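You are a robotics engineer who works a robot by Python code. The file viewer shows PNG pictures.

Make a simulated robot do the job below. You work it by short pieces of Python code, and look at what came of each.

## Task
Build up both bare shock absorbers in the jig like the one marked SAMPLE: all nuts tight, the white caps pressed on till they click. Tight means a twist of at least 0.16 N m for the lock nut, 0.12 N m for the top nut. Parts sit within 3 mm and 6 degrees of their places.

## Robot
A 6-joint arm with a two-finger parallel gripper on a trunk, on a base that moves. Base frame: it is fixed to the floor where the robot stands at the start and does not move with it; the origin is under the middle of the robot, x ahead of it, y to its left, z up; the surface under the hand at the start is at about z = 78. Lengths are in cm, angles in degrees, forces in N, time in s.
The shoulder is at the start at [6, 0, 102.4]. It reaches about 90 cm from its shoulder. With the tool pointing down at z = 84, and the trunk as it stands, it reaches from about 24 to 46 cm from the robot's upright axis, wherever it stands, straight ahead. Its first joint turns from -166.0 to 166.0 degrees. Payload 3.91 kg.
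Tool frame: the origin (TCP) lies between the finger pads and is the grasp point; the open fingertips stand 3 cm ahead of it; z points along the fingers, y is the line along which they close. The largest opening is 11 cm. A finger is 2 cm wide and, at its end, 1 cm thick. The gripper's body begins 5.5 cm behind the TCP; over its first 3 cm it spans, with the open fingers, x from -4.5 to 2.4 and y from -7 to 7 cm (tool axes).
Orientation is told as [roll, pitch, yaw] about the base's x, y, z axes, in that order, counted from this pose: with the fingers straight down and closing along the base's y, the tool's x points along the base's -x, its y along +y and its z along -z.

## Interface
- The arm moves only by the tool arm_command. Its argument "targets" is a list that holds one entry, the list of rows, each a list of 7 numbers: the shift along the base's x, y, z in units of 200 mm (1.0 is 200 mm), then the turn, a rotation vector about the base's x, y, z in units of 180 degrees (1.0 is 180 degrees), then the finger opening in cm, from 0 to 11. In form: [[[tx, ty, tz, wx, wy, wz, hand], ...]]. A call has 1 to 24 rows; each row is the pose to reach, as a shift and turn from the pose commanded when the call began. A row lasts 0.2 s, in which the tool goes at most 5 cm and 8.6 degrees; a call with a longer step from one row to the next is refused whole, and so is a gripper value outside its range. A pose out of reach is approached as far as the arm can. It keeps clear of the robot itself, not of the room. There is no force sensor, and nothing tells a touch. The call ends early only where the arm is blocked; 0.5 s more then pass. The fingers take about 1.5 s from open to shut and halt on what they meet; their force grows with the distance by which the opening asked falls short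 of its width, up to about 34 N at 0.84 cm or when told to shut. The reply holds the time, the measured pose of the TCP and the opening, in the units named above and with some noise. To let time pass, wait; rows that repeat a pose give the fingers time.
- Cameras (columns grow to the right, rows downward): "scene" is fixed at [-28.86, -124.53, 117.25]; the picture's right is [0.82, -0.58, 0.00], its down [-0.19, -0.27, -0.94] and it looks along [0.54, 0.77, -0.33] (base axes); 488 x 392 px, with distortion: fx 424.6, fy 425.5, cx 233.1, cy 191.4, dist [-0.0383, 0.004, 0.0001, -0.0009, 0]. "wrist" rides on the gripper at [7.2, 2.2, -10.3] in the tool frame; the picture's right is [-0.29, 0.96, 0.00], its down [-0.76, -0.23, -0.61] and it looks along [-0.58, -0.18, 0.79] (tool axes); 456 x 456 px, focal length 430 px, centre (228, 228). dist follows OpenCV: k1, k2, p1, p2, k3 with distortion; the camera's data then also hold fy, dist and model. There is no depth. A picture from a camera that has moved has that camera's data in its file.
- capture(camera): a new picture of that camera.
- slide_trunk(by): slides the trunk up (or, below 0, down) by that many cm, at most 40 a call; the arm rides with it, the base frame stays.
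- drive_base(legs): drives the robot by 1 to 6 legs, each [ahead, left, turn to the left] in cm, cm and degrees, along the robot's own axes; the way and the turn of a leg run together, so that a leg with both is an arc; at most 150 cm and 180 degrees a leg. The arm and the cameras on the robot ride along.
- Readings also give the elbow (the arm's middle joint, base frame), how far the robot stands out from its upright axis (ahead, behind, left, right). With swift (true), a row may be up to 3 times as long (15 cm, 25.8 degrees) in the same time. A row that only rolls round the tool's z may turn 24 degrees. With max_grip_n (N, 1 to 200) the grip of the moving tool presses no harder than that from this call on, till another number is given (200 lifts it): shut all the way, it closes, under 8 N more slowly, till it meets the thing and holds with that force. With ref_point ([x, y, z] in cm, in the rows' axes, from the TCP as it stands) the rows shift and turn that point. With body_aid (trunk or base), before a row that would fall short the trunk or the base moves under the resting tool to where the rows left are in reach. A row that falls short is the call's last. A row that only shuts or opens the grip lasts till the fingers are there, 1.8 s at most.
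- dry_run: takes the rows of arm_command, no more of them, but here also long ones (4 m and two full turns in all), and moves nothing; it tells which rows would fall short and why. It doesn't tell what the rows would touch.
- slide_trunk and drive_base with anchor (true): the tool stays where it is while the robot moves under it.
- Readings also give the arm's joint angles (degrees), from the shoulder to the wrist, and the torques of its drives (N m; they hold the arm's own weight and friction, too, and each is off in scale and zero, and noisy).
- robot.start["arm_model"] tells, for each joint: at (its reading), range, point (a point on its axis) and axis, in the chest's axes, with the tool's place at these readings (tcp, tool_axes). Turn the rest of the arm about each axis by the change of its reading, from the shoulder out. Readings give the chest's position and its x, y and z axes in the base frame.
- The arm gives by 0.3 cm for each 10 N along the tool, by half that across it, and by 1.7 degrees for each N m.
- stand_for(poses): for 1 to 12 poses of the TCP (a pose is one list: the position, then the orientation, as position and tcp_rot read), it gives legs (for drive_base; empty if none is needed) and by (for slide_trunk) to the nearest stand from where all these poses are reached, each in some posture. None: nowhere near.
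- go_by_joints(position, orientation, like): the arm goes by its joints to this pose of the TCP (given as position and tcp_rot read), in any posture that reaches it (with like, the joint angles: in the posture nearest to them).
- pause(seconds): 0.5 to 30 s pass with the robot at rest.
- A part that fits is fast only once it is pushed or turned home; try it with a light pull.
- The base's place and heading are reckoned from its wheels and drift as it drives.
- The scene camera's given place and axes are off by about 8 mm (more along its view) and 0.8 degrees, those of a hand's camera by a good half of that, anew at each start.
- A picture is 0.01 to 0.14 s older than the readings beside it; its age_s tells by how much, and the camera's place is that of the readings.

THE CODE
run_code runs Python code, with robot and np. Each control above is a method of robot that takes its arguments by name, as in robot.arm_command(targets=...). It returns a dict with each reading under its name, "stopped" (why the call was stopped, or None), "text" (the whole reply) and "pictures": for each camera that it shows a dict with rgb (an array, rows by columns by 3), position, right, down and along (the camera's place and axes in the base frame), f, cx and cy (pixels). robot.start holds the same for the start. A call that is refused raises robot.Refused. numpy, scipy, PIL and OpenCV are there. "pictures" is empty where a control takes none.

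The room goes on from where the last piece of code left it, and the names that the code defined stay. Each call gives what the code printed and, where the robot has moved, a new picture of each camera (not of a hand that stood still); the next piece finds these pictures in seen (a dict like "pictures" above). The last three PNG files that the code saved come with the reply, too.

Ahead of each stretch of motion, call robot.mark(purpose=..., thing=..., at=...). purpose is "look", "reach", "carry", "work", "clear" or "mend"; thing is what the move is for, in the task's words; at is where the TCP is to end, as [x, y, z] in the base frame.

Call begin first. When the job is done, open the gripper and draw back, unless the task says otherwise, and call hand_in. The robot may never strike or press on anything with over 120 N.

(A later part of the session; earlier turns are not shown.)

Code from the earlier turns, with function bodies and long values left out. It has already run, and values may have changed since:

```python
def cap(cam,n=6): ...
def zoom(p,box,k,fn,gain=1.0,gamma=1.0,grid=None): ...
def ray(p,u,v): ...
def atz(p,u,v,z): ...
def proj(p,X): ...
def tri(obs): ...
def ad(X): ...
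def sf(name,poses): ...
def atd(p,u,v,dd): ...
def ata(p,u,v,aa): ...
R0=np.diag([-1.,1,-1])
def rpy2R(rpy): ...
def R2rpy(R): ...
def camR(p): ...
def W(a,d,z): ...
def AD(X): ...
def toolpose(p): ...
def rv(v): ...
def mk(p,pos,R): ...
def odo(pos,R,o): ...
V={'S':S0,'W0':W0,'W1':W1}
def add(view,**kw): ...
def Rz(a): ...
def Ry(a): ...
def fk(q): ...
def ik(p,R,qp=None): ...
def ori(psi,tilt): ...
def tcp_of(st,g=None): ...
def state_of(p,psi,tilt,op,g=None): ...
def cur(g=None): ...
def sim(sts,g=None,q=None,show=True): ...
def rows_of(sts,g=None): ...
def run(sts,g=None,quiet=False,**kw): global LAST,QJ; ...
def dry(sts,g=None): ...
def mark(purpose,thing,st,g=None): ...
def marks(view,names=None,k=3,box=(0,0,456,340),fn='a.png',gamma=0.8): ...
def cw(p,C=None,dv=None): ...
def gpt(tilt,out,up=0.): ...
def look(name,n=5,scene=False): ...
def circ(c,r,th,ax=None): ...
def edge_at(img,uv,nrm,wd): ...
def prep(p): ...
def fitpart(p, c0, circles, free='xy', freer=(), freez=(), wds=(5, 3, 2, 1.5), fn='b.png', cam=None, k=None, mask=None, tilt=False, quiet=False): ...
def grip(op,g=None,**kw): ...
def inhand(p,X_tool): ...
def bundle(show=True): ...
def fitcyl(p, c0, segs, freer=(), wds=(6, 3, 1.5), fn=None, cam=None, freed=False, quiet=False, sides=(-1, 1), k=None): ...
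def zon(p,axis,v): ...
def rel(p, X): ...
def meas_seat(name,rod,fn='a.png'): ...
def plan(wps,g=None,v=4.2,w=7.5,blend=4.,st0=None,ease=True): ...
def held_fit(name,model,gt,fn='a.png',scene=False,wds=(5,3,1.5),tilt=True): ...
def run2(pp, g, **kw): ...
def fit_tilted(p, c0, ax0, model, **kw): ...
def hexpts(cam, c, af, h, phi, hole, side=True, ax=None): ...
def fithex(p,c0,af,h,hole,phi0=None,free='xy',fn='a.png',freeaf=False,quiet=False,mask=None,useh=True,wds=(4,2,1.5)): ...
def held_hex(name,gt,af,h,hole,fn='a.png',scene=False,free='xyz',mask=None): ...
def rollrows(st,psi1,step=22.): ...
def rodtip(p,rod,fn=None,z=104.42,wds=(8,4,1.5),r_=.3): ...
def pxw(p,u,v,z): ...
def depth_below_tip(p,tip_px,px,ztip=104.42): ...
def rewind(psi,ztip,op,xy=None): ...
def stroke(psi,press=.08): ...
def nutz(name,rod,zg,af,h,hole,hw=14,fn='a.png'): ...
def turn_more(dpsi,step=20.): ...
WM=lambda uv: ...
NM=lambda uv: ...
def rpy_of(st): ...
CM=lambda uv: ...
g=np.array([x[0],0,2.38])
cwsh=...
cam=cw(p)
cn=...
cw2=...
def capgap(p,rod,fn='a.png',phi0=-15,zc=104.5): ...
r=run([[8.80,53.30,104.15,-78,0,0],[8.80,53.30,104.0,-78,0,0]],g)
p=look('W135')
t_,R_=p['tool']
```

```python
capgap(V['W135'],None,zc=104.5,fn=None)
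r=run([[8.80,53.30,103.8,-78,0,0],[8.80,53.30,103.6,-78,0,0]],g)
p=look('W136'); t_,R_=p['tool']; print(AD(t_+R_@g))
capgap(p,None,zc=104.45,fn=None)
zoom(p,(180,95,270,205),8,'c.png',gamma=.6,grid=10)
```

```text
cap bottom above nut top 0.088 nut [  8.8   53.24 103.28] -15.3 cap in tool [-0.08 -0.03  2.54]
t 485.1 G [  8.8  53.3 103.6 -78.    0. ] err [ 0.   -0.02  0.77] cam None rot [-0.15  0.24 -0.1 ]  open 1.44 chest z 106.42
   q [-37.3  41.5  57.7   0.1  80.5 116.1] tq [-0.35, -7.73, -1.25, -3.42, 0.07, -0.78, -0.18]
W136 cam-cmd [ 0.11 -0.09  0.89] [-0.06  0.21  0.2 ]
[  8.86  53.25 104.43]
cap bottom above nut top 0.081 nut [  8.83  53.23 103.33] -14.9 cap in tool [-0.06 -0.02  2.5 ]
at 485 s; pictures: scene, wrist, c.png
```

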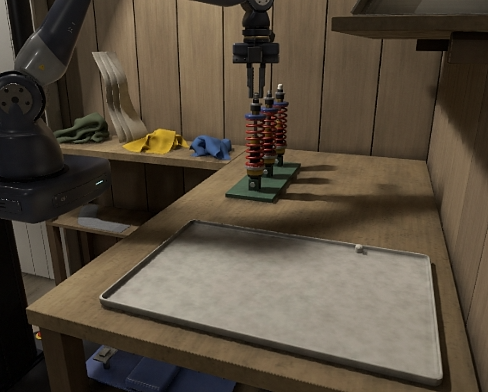

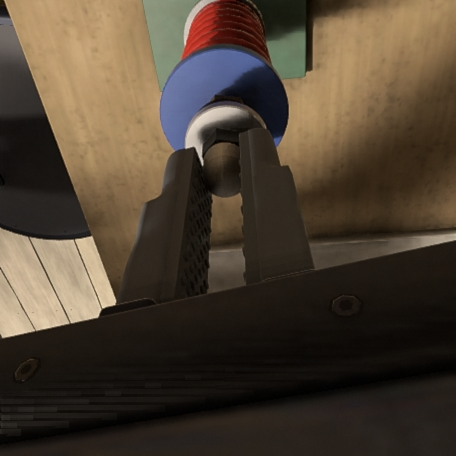

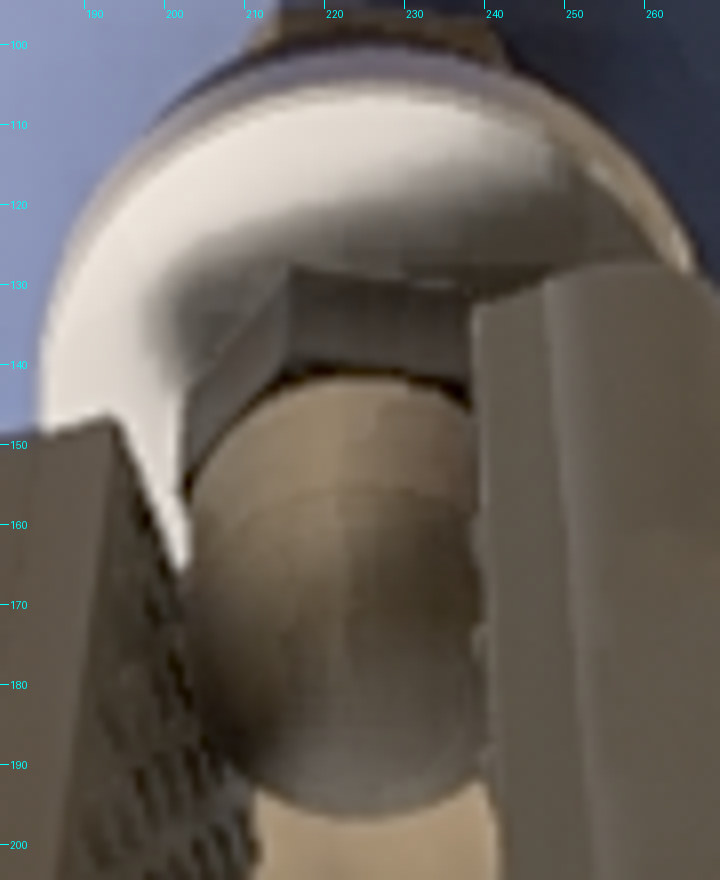

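```python
r=run([[8.80,53.30,z,-78,0,0] for z in (104.0,104.4)],g)
r=run([[8.80,53.30,z,-78,0,0] for z in (104.45,104.55,104.65,104.72)],g,max_grip_n=3)
p=look('W137'); t_,R_=p['tool']; print(AD(t_+R_@g))
capgap(p,None,zc=104.6,fn=None)
zoom(p,(180,95,270,205),8,'c.png',gamma=.6,grid=10)
```

```text
t 485.8 G [  8.8  53.3 104.4 -78.    0. ] err [ 0.03 -0.01 -0.03] cam None rot [ 0.1  -0.02  0.1 ]  open 1.44 chest z 106.29
   q [-37.3  41.5  57.4   0.1  81.1 116.2] tq [-1.79, -17.21, -1.27, -8.86, 0.26, -0.59, -0.07]
t 487.0 G [  8.8   53.3  104.72 -78.     0.  ] err [ 0.04 -0.02 -0.35] cam None rot [-0.06 -0.29 -0.  ]  open 1.55 chest z 106.42
   q [-37.4  41.4  57.7  -0.2  80.9 116.3] tq [-0.66, -19.8, -1.19, -9.49, 0.06, -0.15, -0.13]
W137 cam-cmd [-0.01 -0.11 -0.27] [-0.13 -0.31  0.15]
[  8.8   53.24 104.41]
cap bottom above nut top 0.105 nut [  8.69  53.21 103.16] -14.5 cap in tool [-0.14 -0.05  2.63]
at 487 s; pictures: scene, wrist, c.png
```

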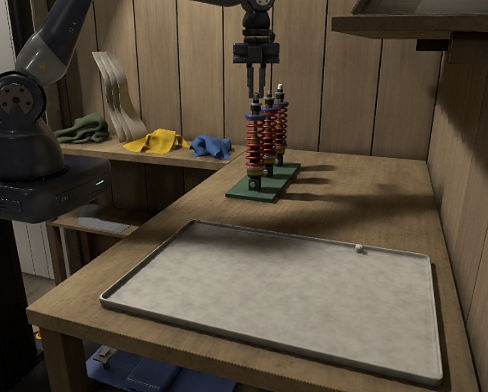

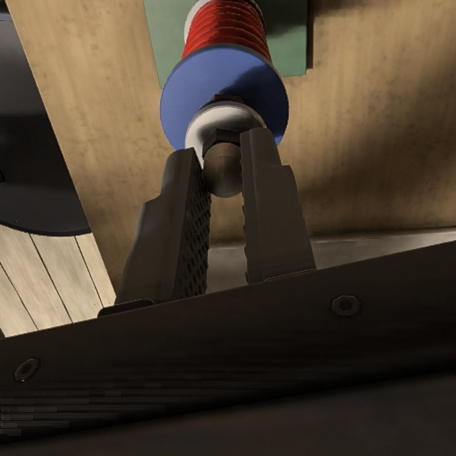

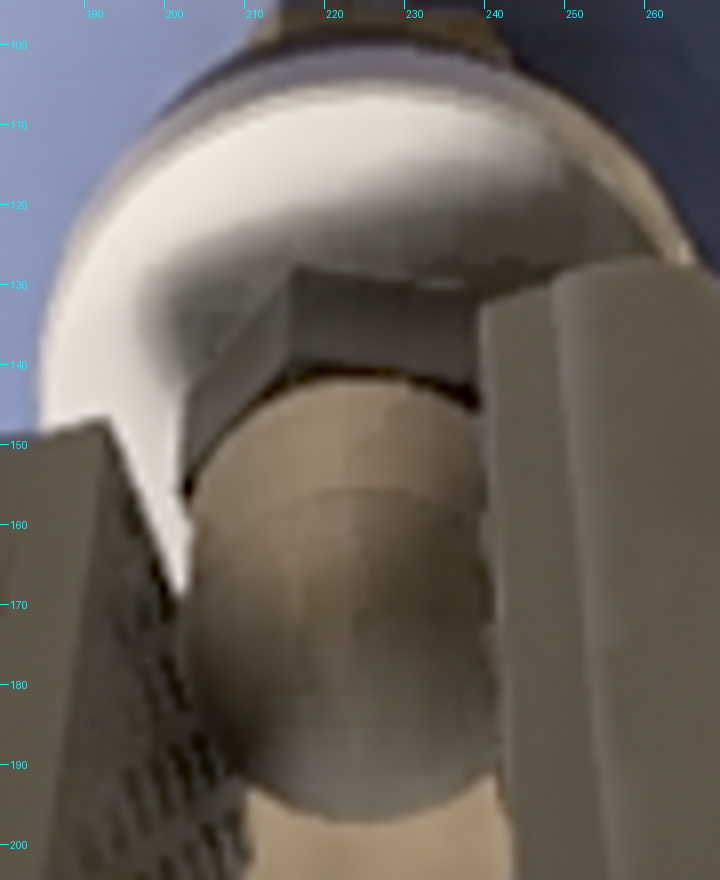

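```python
LD=90.
def ori(psi,tilt): return Rz(-55+psi+LD)@Ry(-tilt)@Rz(-LD)@R0
g2=np.array([.45,0,2.84])
print(AD(ori(-88,12)[:,2]),AD(ori(-88,12)[:,0]),AD(ori(-88,12)[:,1]))
for lam in (10,11,12,13):
    print(lam,end=' '); sim([[-16.9,82.5,86,-88,lam,2.2],[-16.9,83.25,81.5,-88,lam,2.2],[-16.9,83.25,78.88,-88,lam,2.2]],g2)
    dry(np.array([[-3,56,107,-82,4,2.2],[-16.9,82.5,86,-88,lam,2.2],[-16.9,83.25,81.5,-88,lam,2.2],[-16.9,83.25,78.88,-88,lam,2.2]]),g2)
```

```text
[ 0.01  0.21 -0.98] [ 1.   -0.03 -0.  ] [0.03 0.98 0.21]
10 3 rows; q end [-5. 90.  8. -1. 72. 94.] min [-5. 81.  8. -1. 72. 94.] max [-5. 90. 15. -1. 74. 94.] min|J6| 72.0 reach 69.5 step 42.0
dry: every row is in reach
11 3 rows; q end [-5. 88. 12. -1. 69. 94.] min [-5. 79. 12. -1. 69. 94.] max [-5. 88. 18. -1. 72. 94.] min|J6| 69.0 reach 69.1 step 40.0
dry: every row is in reach
12 3 rows; q end [-5. 87. 15. -1. 66. 94.] min [-5. 78. 15. -1. 66. 94.] max [-5. 87. 21. -1. 69. 94.] min|J6| 66.0 reach 68.7 step 37.0
dry: every row is in reach
13 3 rows; q end [-5. 86. 18. -1. 64. 95.] min [-5. 77. 18. -1. 64. 94.] max [-5. 86. 23. -1. 67. 95.] min|J6| 64.0 reach 68.3 step 36.0
dry: every row is in reach
at 487 s; pictures: scene, wrist
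```

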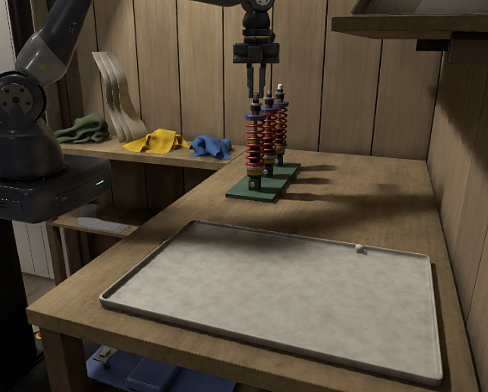

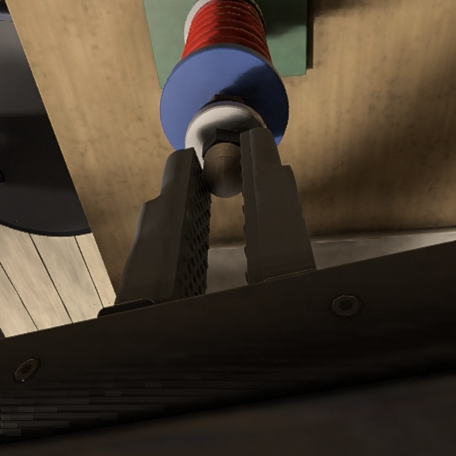

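```python
st=cur(g); up=st.copy(); up[2]=107.3; up[5]=2.5
mark('clear','white cap',up,g)
s=st.copy(); s[2]=104.5; s[5]=2.5
run([s],g,quiet=True,max_grip_n=200); 
pp=plan([up],g,v=3.); print(pp.round(1)); r=run(pp,g,quiet=True); print(r['opening'])
g=g2.copy()
hov=[-16.95,83.15,81.6,-88,12,2.3]
mark('reach','white cap',[-16.9,83.25,78.88,-88,12,2.3],g)
pp=plan([[0,57,107,-82,4,2.5],[-16,79.5,86,-88,12,2.3],hov],g,v=4.5,w=8,blend=[5,3]); print(len(pp)); sim(pp,g)
r=run(pp,g)
p=look('W138',scene=True)
zoom(p,(160,60,290,190),6,'c.png',gamma=.8,grid=10)
zoom(V['SW138'],(240,78,296,130),14,'b.png',gamma=.7,grid=10)
```

```text
[[  8.8  53.3 107.3 -78.    0.    2.5]]
2.48
15
15 rows; q end [-5. 84. 17. -1. 68. 94.] min [-36.  36.  17.  -2.  61.  94.] max [ -5.  84.  63.  -0.  84. 115.] min|J6| 61.0 reach 68.4 step 8.0
t 491.8 G [-16.95  83.15  81.6  -88.    12.  ] err [ 0.01  0.15 -0.1 ] cam None rot [ 0.1 -0.  -0.2]  open 2.35 chest z 106.39
   q [-5.4 83.8 16.1 -1.  68.2 94.7] tq [-0.12, -25.62, -1.39, -8.06, 0.08, -0.21, -0.18]
W138 cam-cmd [-0.03  0.06 -0.03] [ 0.18 -0.04 -0.12]
at 492 s; pictures: scene, wrist, c.png, b.png
```

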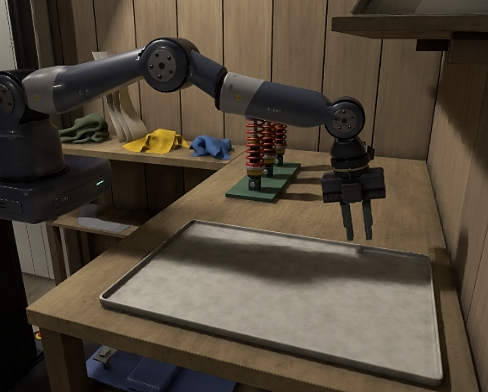

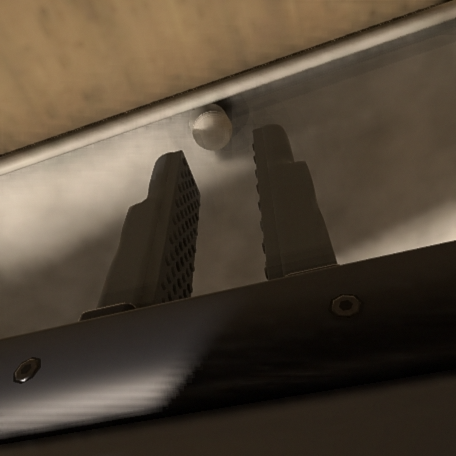

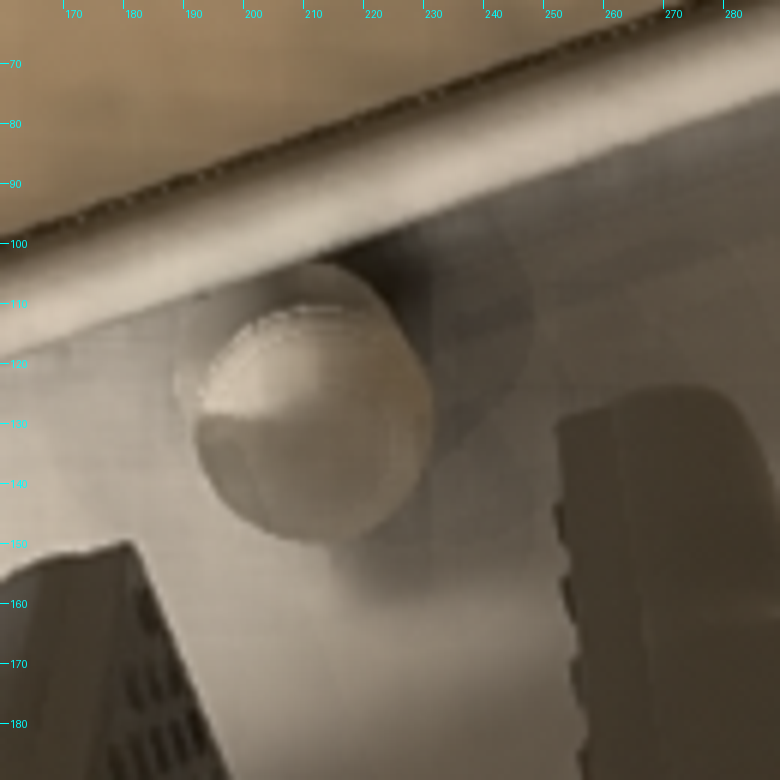

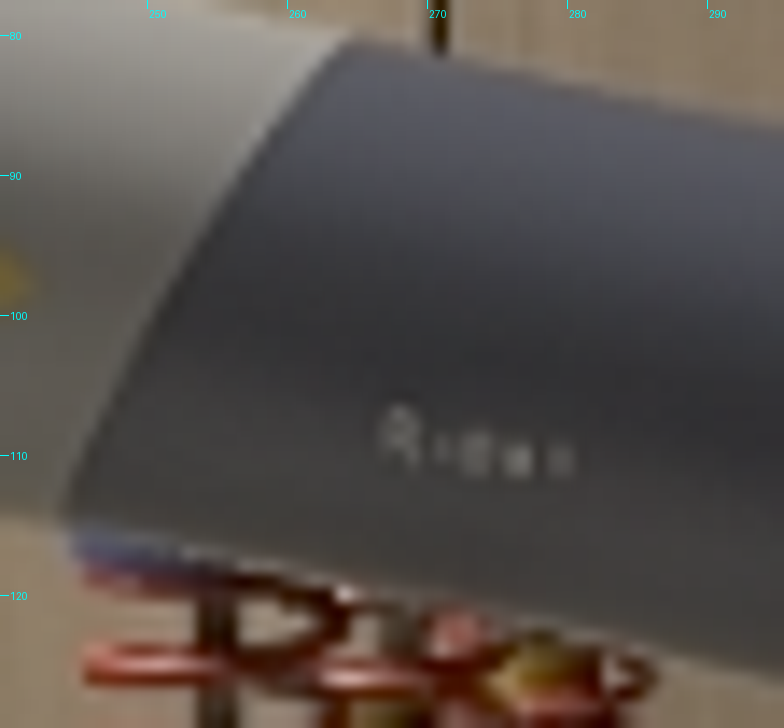

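```python
cam=cw(p); t_,R_=p['tool']
CAPF=[(.76,0,-110,110),(.76,-.9,-50,40),(.66,.34,130,230)]
c,rs,zs,px=fitpart(p,atz(cam,212,129,79.2),CAPF,free='xy',fn='a.png',wds=(2.5,1.5,1.2)); print(rel(p,c))
c_,rs,zs,px=fitpart(p,c,CAPF,free='xy',fn='b.png',wds=(2.5,1.5,1.2),tilt=True)
for u,vv in ((162,118),(200,105.5),(240,91.5),(285,76)): print(rel(p,atz(cam,u,vv,79.15)))
```

```text
fit [-16.96  83.36  79.2 ] r [0.76 0.76 0.66] dz [ 0.   -0.9   0.34] tilt(a,d)  med res 0.39 n 67 px [212.12 129.95]
[-16.94  83.27  79.26]
fit [-16.96  83.36  79.2 ] r [0.76 0.76 0.66] dz [ 0.   -0.9   0.34] tilt(a,d) [ 0.87 -0.68] med res 0.37 n 67 px [212.12 129.95]
[-15.88  81.63  79.21]
[-15.9   83.11  79.21]
[-15.89  84.69  79.22]
[-15.89  86.47  79.22]
at 492 s; pictures: a.png, b.png
```

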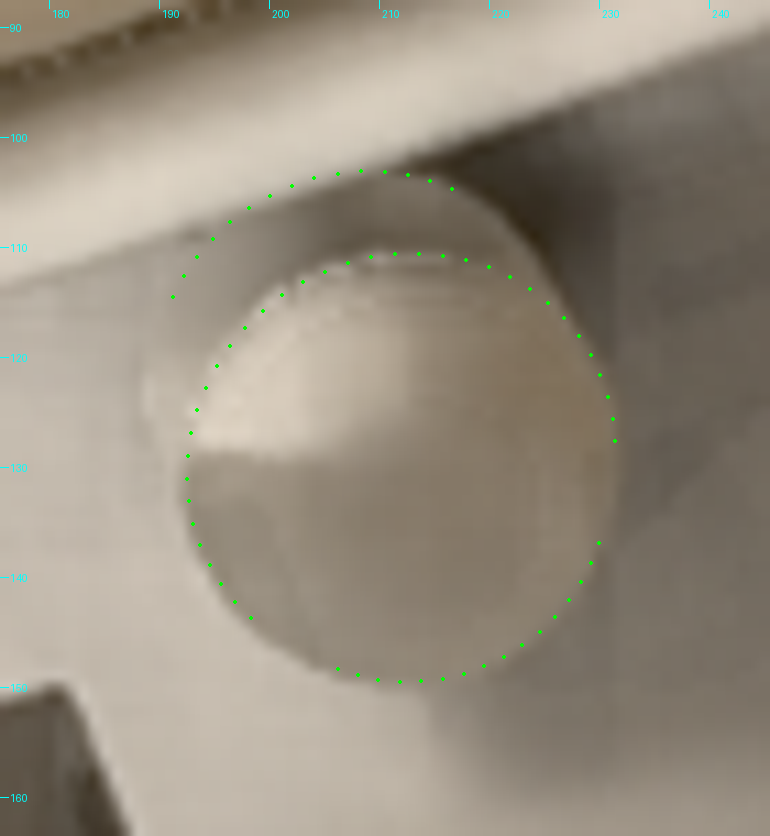

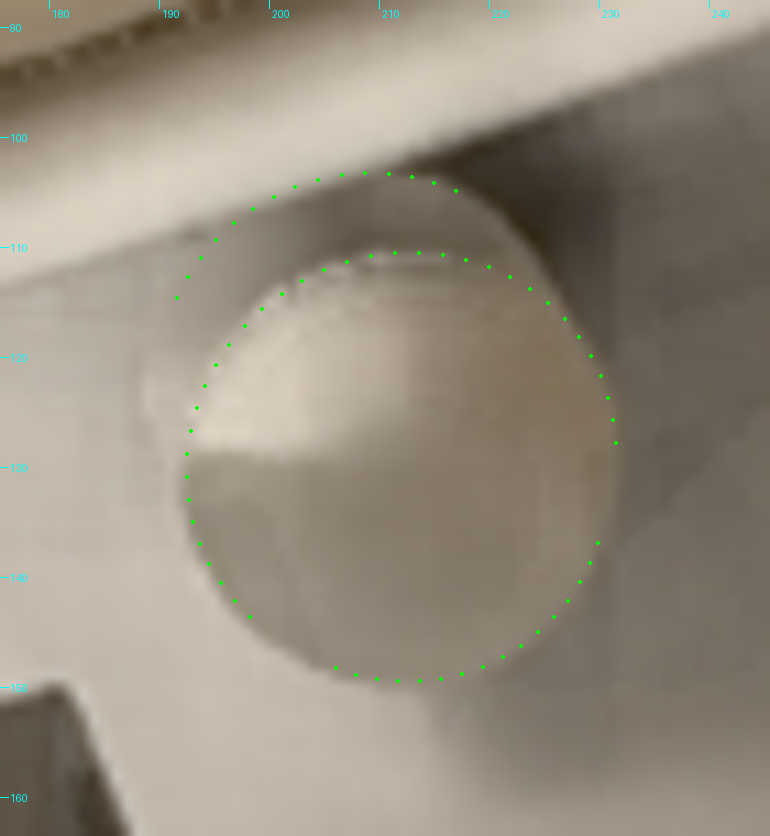

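```python
pp=[[-16.93,83.3,z,-90,12,2.3] for z in (80.9,80.0,79.4,79.05,78.9)]
r=run(pp,g)
p=look('W139'); t_,R_=p['tool']
c,rs,zs,px=fitpart(p,c,CAPF,free='xy',fn='a.png',wds=(5,2.5,1.5,1.2)); print(rel(p,c)); print(R_.T@(c-[0,0,.32]-t_))
zoom(p,(150,100,300,220),6,'c.png',gamma=.7,grid=10)
```

```text
t 492.9 G [-16.93  83.3   78.9  -90.    12.  ] err [-0.11 -0.    0.07] cam None rot [-0.1  0.1 -0. ]  open 2.35 chest z 106.39
   q [-5.4 86.3 15.6 -1.4 66.1 96.7] tq [-0.86, -23.32, -1.3, -7.22, 0.12, -0.33, -0.18]
W139 cam-cmd [-0.02 -0.04  0.05] [-0.04 -0.03  0.12]
fit [-16.93  83.33  79.2 ] r [0.76 0.76 0.66] dz [ 0.   -0.9   0.34] tilt(a,d)  med res 0.49 n 67 px [222.6  156.87]
[-16.87  83.34  79.14]
[0.51 0.03 2.93]
at 493 s; pictures: scene, wrist, a.png, c.png
```

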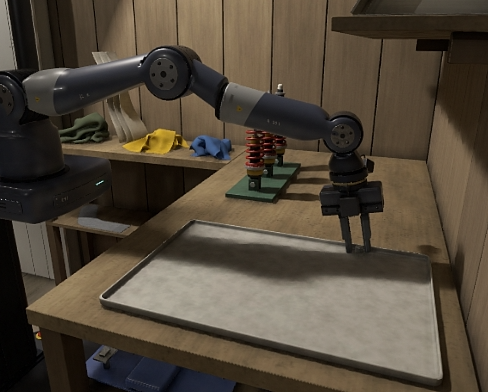

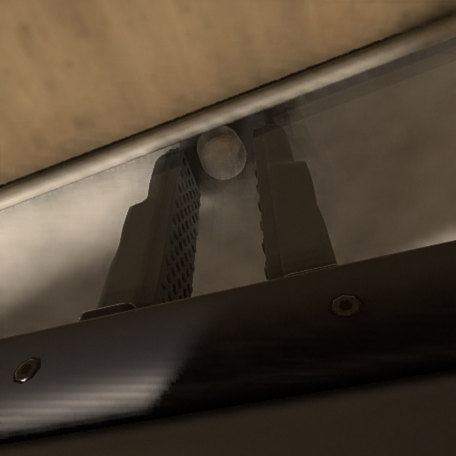

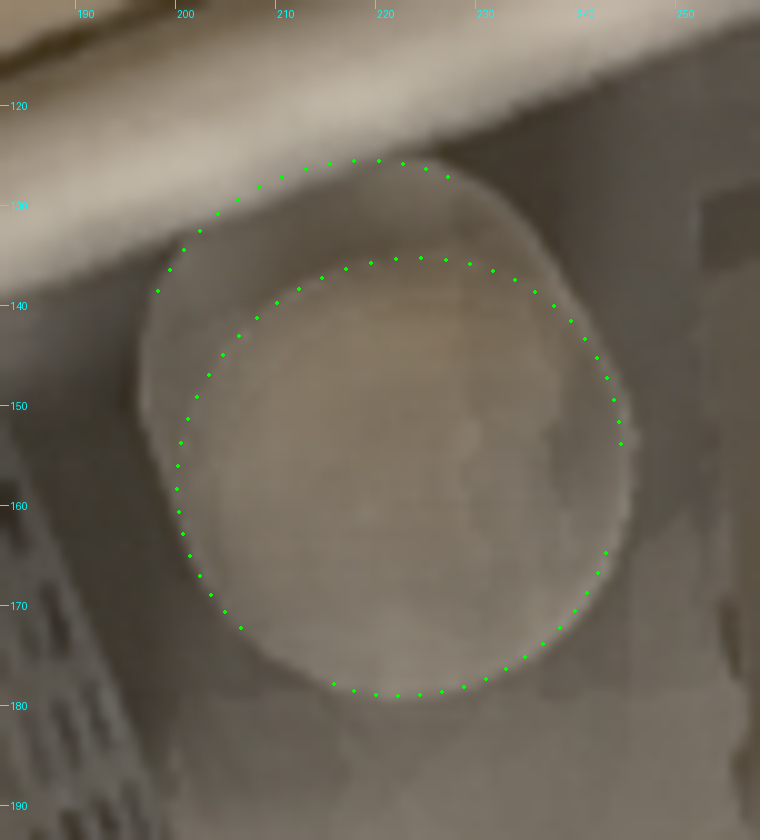

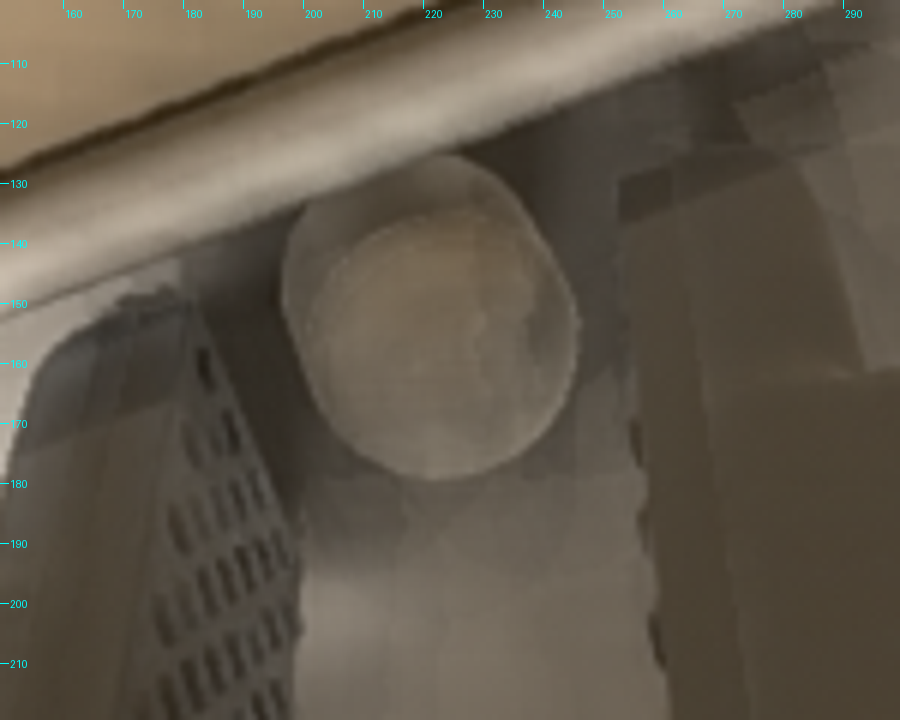

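```python
r=grip(0,g,max_grip_n=12)
p=look('W140'); t_,R_=p['tool']
CAPF=[(.785,0,-110,110),(.785,-.9,-50,40),(.68,.34,130,230)]
c,rs,zs,px=fitpart(p,c,CAPF,free='xy',fn='a.png',wds=(4,2.5,1.5,1.2),tilt=True,mask=lambda uv:(uv[:,0]<238)&(uv[:,1]>129)); print(rel(p,c)); print(R_.T@(c-t_))
zoom(p,(170,110,270,200),9,'c.png',gamma=.7,grid=10)
```

```text
t 494.2 G [-16.93  83.3   78.9  -90.    12.  ] err [-0.09 -0.02  0.03] cam None rot [ 0.1  0.1 -0.1]  open 1.53 chest z 106.38
   q [-5.4 86.5 15.2 -1.3 66.4 96.7] tq [0.58, -23.44, -1.13, -7.36, -0.04, -0.06, -0.24]
W140 cam-cmd [-0.01 -0.04  0.02] [ 0.09 -0.01  0.14]
fit [-16.83  83.24  79.2 ] r [0.79 0.79 0.68] dz [ 0.   -0.9   0.34] tilt(a,d) [-0.42 -2.18] med res 0.19 n 46 px [220.04 155.78]
[-16.78  83.27  79.17]
[0.6  0.03 2.57]
at 494 s; pictures: scene, wrist, a.png, c.png
```

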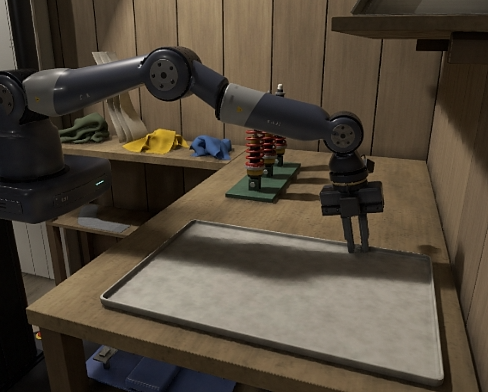

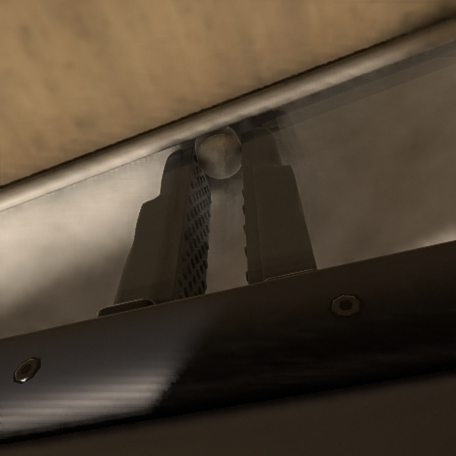

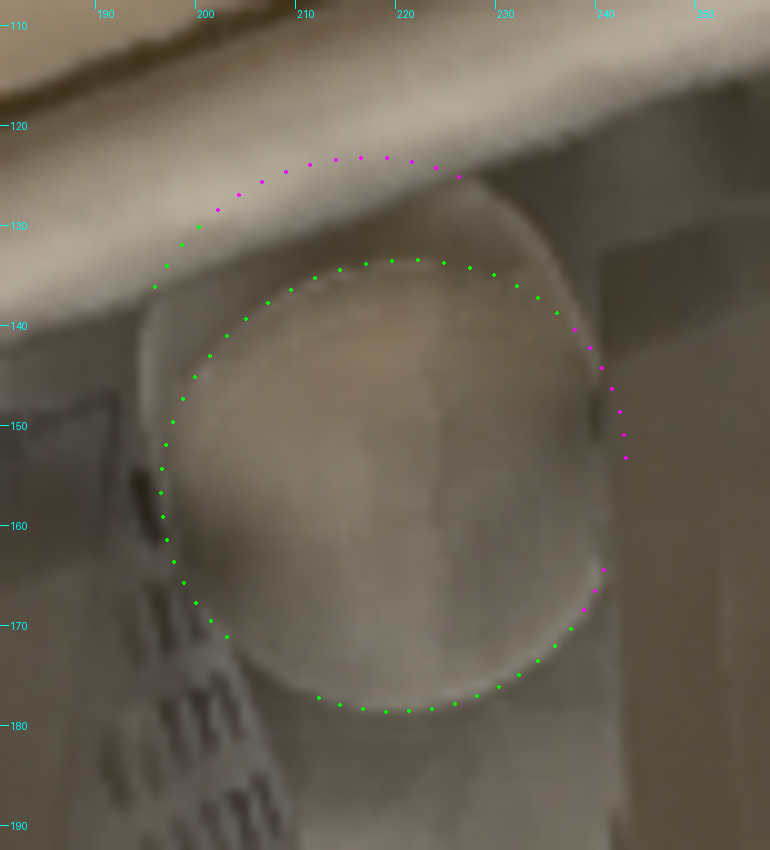

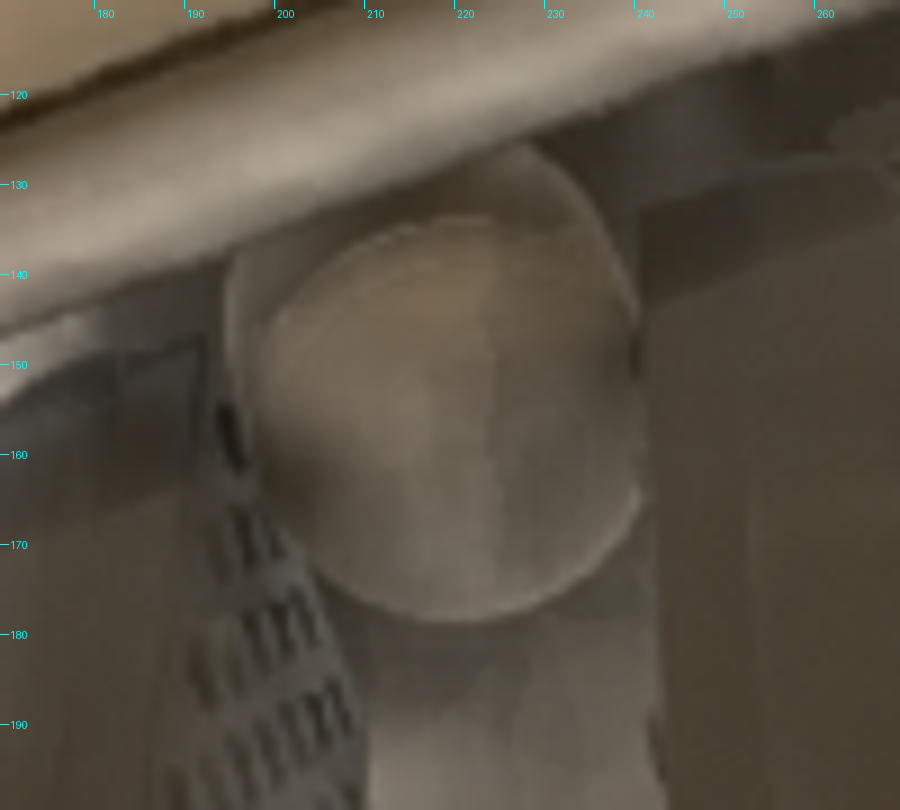

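```python
g=np.array([.6,.03,2.57]); s0=cur(g); print(s0)
pp=plan([[s0[0]-.1,s0[1]-.3,85,-90,12,0],[2,60,108.5,-90,12,0],[21.3,53.1,108.3,-90,12,0],[21.3,53.1,106.6,-90,12,0]],g,v=4.3,blend=[3,6,.8]); sim(pp,g); print(pp.round(1)); dry(pp,g)
```

```text
[-16.78  83.27  79.17 -90.    12.     0.  ]
19 rows; q end [-49.  49.  41.  -9.  82. 141.] min [-49.  37.  16.  -9.  63.  97.] max [ -5.  85.  60.  -1.  84. 141.] min|J6| 63.0 reach 68.6 step 9.0
[[-16.8  83.2  80.8 -90.   12.    0. ]
 [-16.7  82.8  84.  -90.   12.    0. ]
 [-15.2  80.9  87.1 -90.   12.    0. ]
 [-13.2  78.4  89.6 -90.   12.    0. ]
 [-11.1  76.   92.2 -90.   12.    0. ]
 [ -9.1  73.5  94.7 -90.   12.    0. ]
 [ -7.1  71.1  97.2 -90.   12.    0. ]
 [ -5.1  68.6  99.7 -90.   12.    0. ]
 [ -3.1  66.2 102.2 -90.   12.    0. ]
 [ -1.1  63.7 104.7 -90.   12.    0. ]
 [  1.4  61.3 106.9 -90.   12.    0. ]
 [  4.6  59.3 108.2 -90.   12.    0. ]
 [  8.3  57.7 108.4 -90.   12.    0. ]
 [ 12.1  56.4 108.4 -90.   12.    0. ]
 [ 15.9  55.  108.4 -90.   12.    0. ]
 [ 19.   53.9 108.3 -90.   12.    0. ]
 [ 21.1  53.2 108.1 -90.   12.    0. ]
 [ 21.3  53.1 107.  -90.   12.    0. ]
 [ 21.3  53.1 106.6 -90.   12.    0. ]]
dry: every row is in reach
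at 494 s; pictures: scene, wrist
```

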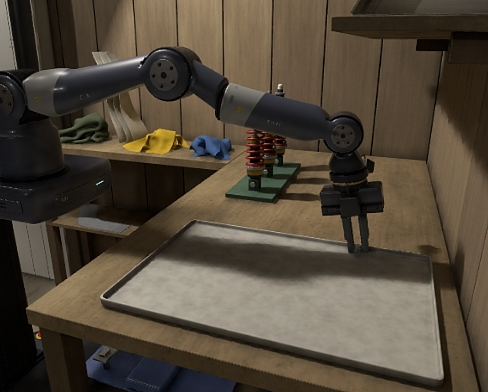

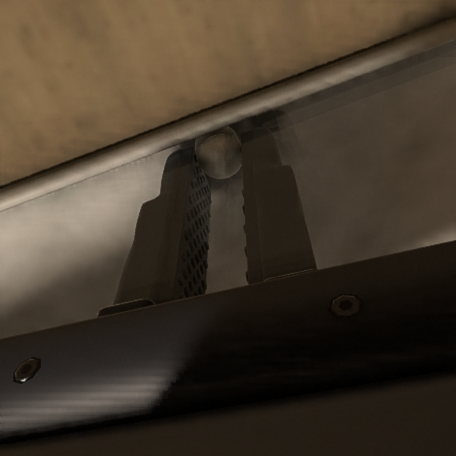

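```python
pp=plan([[s0[0]-.1,s0[1]-.3,84,-90,12,0],[-13,75,88.5,-90,12,0],[2,59,108.5,-90,12,0],[21.3,53.1,108.3,-90,12,0],[21.3,53.1,106.6,-90,12,0]],g,v=4.3,blend=[2.4,4,6,.8]); sim(pp,g)
mark('carry','white cap',[21.3,53.1,104.7,-90,12,0],g)
r=run(pp,g)
p=look('W141',scene=True); t_,R_=p['tool']
c,rs,zs,px=fitpart(p,t_+R_@g,[(.785,0,-110,60),(.785,-.9,-70,70),(.68,.34,130,230)],free='xy',fn='a.png',wds=(4,2.5,1.5,1.2),tilt=True,mask=lambda uv:(uv[:,0]<238)); print(R_.T@(c-t_))
zoom(p,(150,50,290,200),6,'c.png',gamma=.7,grid=10)
zoom(V['SW141'],(240,72,296,124),14,'b.png',gamma=.7,grid=10)
```

```text
19 rows; q end [-49.  49.  41.  -9.  82. 141.] min [-49.  36.  16.  -9.  57.  97.] max [ -5.  85.  63.  -1.  84. 141.] min|J6| 57.0 reach 68.5 step 14.0
t 498.4 G [ 21.3  53.1 106.6 -90.   12. ] err [ 0.08 -0.1  -0.17] cam None rot [ 0.2  0.  -0.1]  open 1.48 chest z 106.31
   q [-49.4  49.3  41.   -9.1  82.  140.9] tq [-0.35, -19.92, -1.28, -8.01, 0.01, -0.14, -0.17]
W141 cam-cmd [ 0.07 -0.19 -0.08] [ 0.25 -0.01  0.18]
fit [ 21.43  52.92 106.47] r [0.79 0.79 0.68] dz [ 0.   -0.9   0.34] tilt(a,d) [-0.59 -9.26] med res 0.22 n 59 px [218.87 154.87]
[0.65 0.01 2.56]
at 498 s; pictures: scene, wrist, a.png, c.png, b.png
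```

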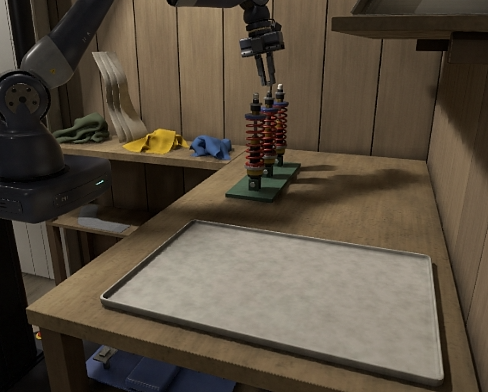

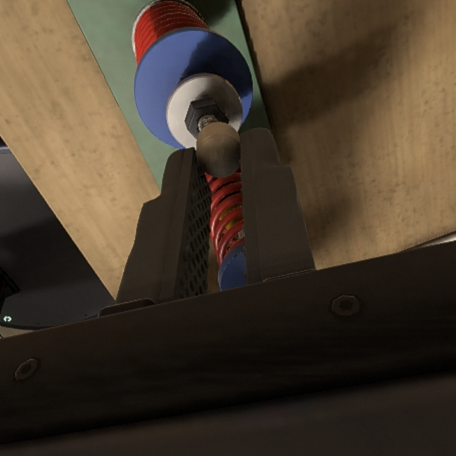

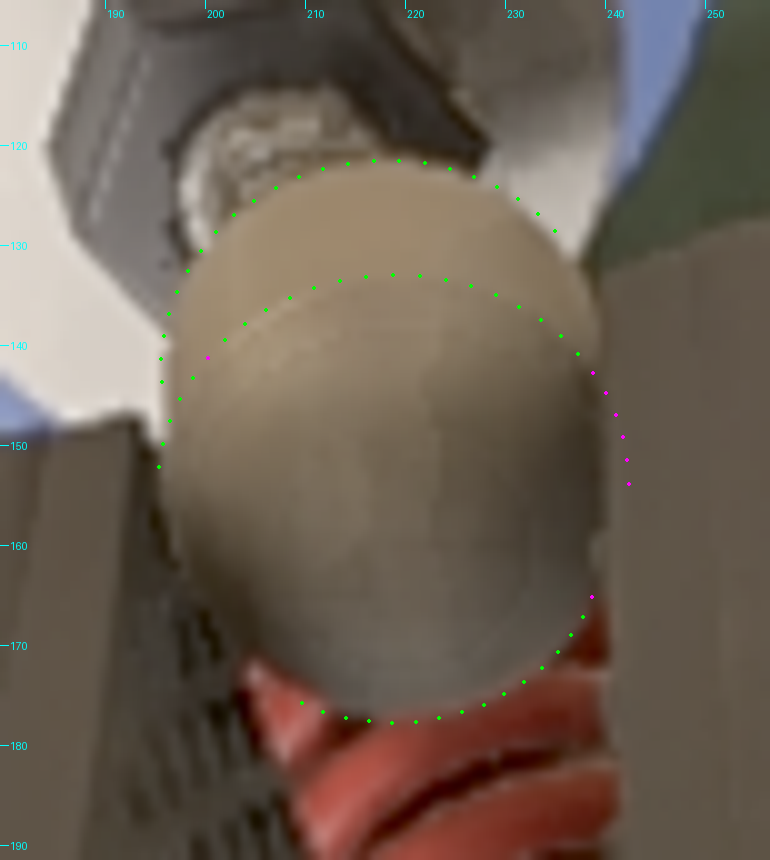

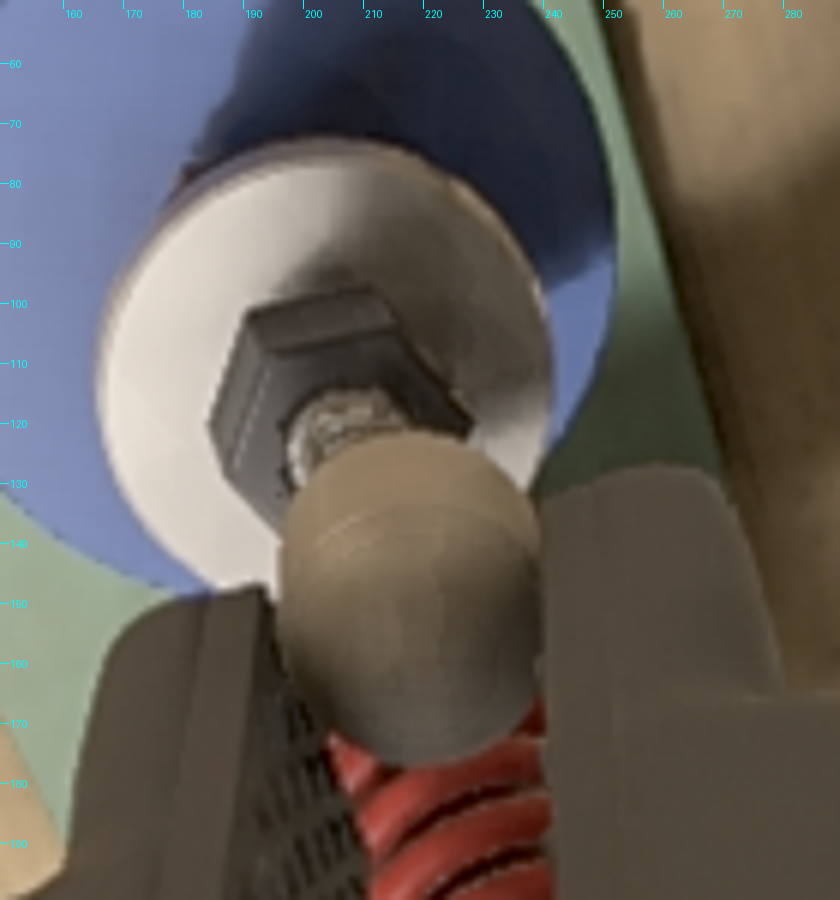

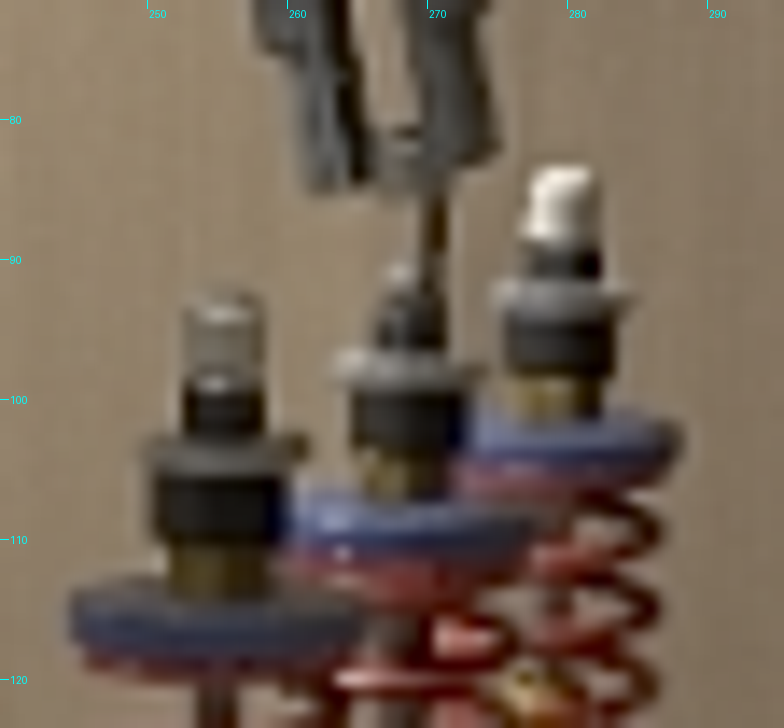

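```python
g=np.array([.65,.01,2.56]); s0=cur(g)
pp=np.array([[s0[0]+(21.31-s0[0])*t,s0[1]+(53.1-s0[1])*t,106.6-.75*t,-90,12-11*t,0] for t in (.15,.4,.65,.88,1)]); sim(pp,g)
r=run(pp,g)
p=look('W142'); t_,R_=p['tool']; cam=cw(p)
CAPH=[(.785,0,-110,60),(.785,-.9,-70,60),(.66,.34,130,230)]
c,rs,zs,px=fitpart(p,t_+R_@g,CAPH,free='xy',fn='a.png',wds=(4,2.5,1.5,1.2),tilt=True,mask=lambda uv:(uv[:,0]<238)); print(R_.T@(c-t_))
zoom(p,(160,60,280,190),7,'c.png',gamma=.7,grid=10)
```

```text
5 rows; q end [-46.  56.  30.  -1.  94. 137.] min [-49.  50.  30.  -8.  84. 137.] max [-46.  56.  39.  -1.  94. 140.] min|J6| 84.0 reach 66.2 step 3.0
t 499.7 G [ 21.31  53.1  105.85 -90.     1.  ] err [ 0.09 -0.09 -0.25] cam None rot [-0.1 -0.2  0.1]  open 1.48 chest z 106.3
   q [-46.4  55.7  30.   -0.9  93.5 137.2] tq [-0.6, -22.3, -1.52, -8.7, 0.06, 0.13, -0.23]
W142 cam-cmd [ 0.09 -0.18 -0.15] [-0.09 -0.25  0.1 ]
fit [ 21.39  52.97 105.65] r [0.79 0.79 0.66] dz [ 0.   -0.9   0.34] tilt(a,d) [-0.87  1.91] med res 0.27 n 54 px [218.86 154.73]
[0.65 0.01 2.56]
at 500 s; pictures: scene, wrist, a.png, c.png
```

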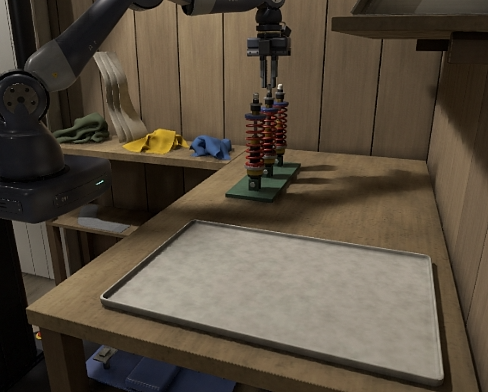

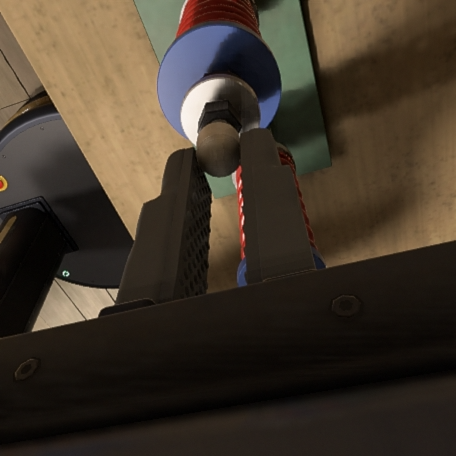

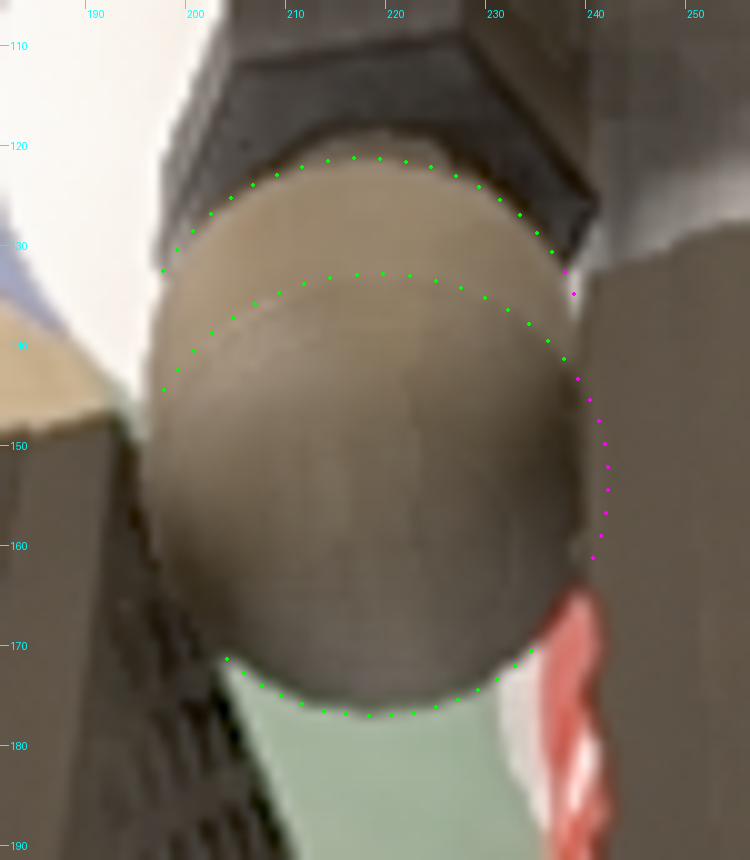

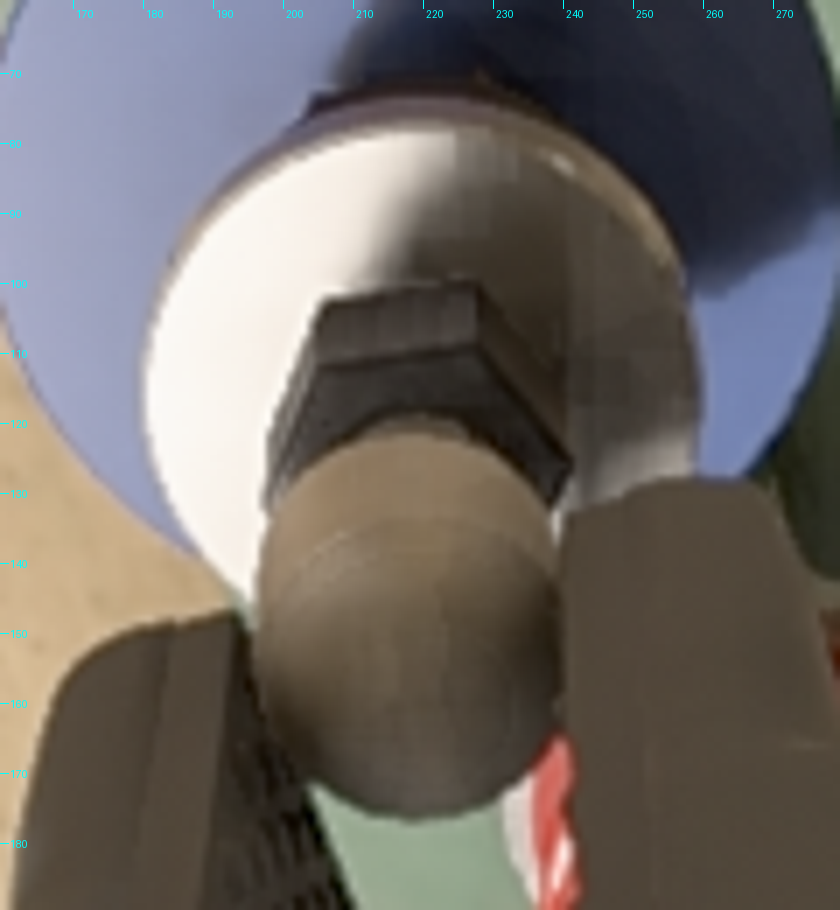

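```python
cn,phi=fithex(p,atz(cam,219.5,128.5,103.35),1.45,1.0,.44,phi0=-9,free='xy',fn='a.png',wds=(3,2,1.5),mask=lambda uv:(np.hypot(uv[:,0]-218,uv[:,1]-143)>23.5)&(uv[:,1]<135))
cwsh,_,_,_=fitpart(p,[cn[0],cn[1],102.35],[(1.6,0,-135,135),(1.6,-.37,-40,40)],free='xy',fn='b.png',wds=(2,1.5,1.2),mask=lambda uv:(uv[:,1]<126)|((uv[:,0]<195)&(uv[:,1]<144)))
for rr in (.76,.785):
  for fz in ('xy','xyz'):
    c,rs,zs,px=fitpart(p,t_+R_@g,[(rr,0,-110,60),(rr,-.9,-80,70),(.66*rr/.775,.34,130,230)],free=fz,fn=None,wds=(2.5,1.5,1.2),tilt=True,mask=lambda uv:(uv[:,0]<238)); print('  in tool',R_.T@(c-t_),'offset',AD(cn-c))
# the same fit on the first cap, for reference
q=V['W133']; tq,Rq=q['tool']
c,rs,zs,px=fitpart(q,tq+Rq@[-.03,0,2.38],[(.775,0,-110,60),(.775,-.9,-80,70),(.66,.34,130,230)],free='xyz',fn=None,wds=(2.5,1.5,1.2),tilt=True,mask=lambda uv:(uv[:,0]<238)); print(Rq.T@(c-tq))
```

```text
hex [ 21.28  52.96 103.35] phi -10.4 af 1.45 score 6.3
fit [ 21.26  53.04 102.35] r [1.6 1.6] dz [ 0.   -0.37] tilt(a,d)  med res 0.33 n 51 px [221.11 117.81]
fit [ 21.4   52.99 105.65] r [0.76 0.76 0.65] dz [ 0.   -0.9   0.34] tilt(a,d) [-2.33  2.17] med res 0.21 n 57 px [219.32 154.51]
  in tool [0.66 0.03 2.56] offset [-0.12 -0.03 -2.3 ]
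fit [ 21.46  53.   105.76] r [0.76 0.76 0.65] dz [ 0.   -0.9   0.34] tilt(a,d) [-1.37  2.  ] med res 0.13 n 57 px [219.17 154.52]
  in tool [0.72 0.04 2.45] offset [-0.18 -0.04 -2.41]
fit [ 21.4   52.97 105.65] r [0.79 0.79 0.67] dz [ 0.   -0.9   0.34] tilt(a,d) [0.13 0.88] med res 0.32 n 57 px [218.73 154.63]
  in tool [0.66 0.   2.56] offset [-0.12 -0.01 -2.3 ]
fit [ 21.28  52.94 105.42] r [0.79 0.79 0.67] dz [ 0.   -0.9   0.34] tilt(a,d) [-1.96  1.85] med res 0.16 n 57 px [219.15 154.56]
  in tool [ 0.54 -0.02  2.79] offset [-0.    0.01 -2.07]
fit [  8.78  53.12 105.5 ] r [0.78 0.78 0.66] dz [ 0.   -0.9   0.34] tilt(a,d) [-1.38 -0.65] med res 0.15 n 47 px [224.76 175.24]
[-0.04 -0.    2.36]
at 500 s; pictures: a.png, b.png
```

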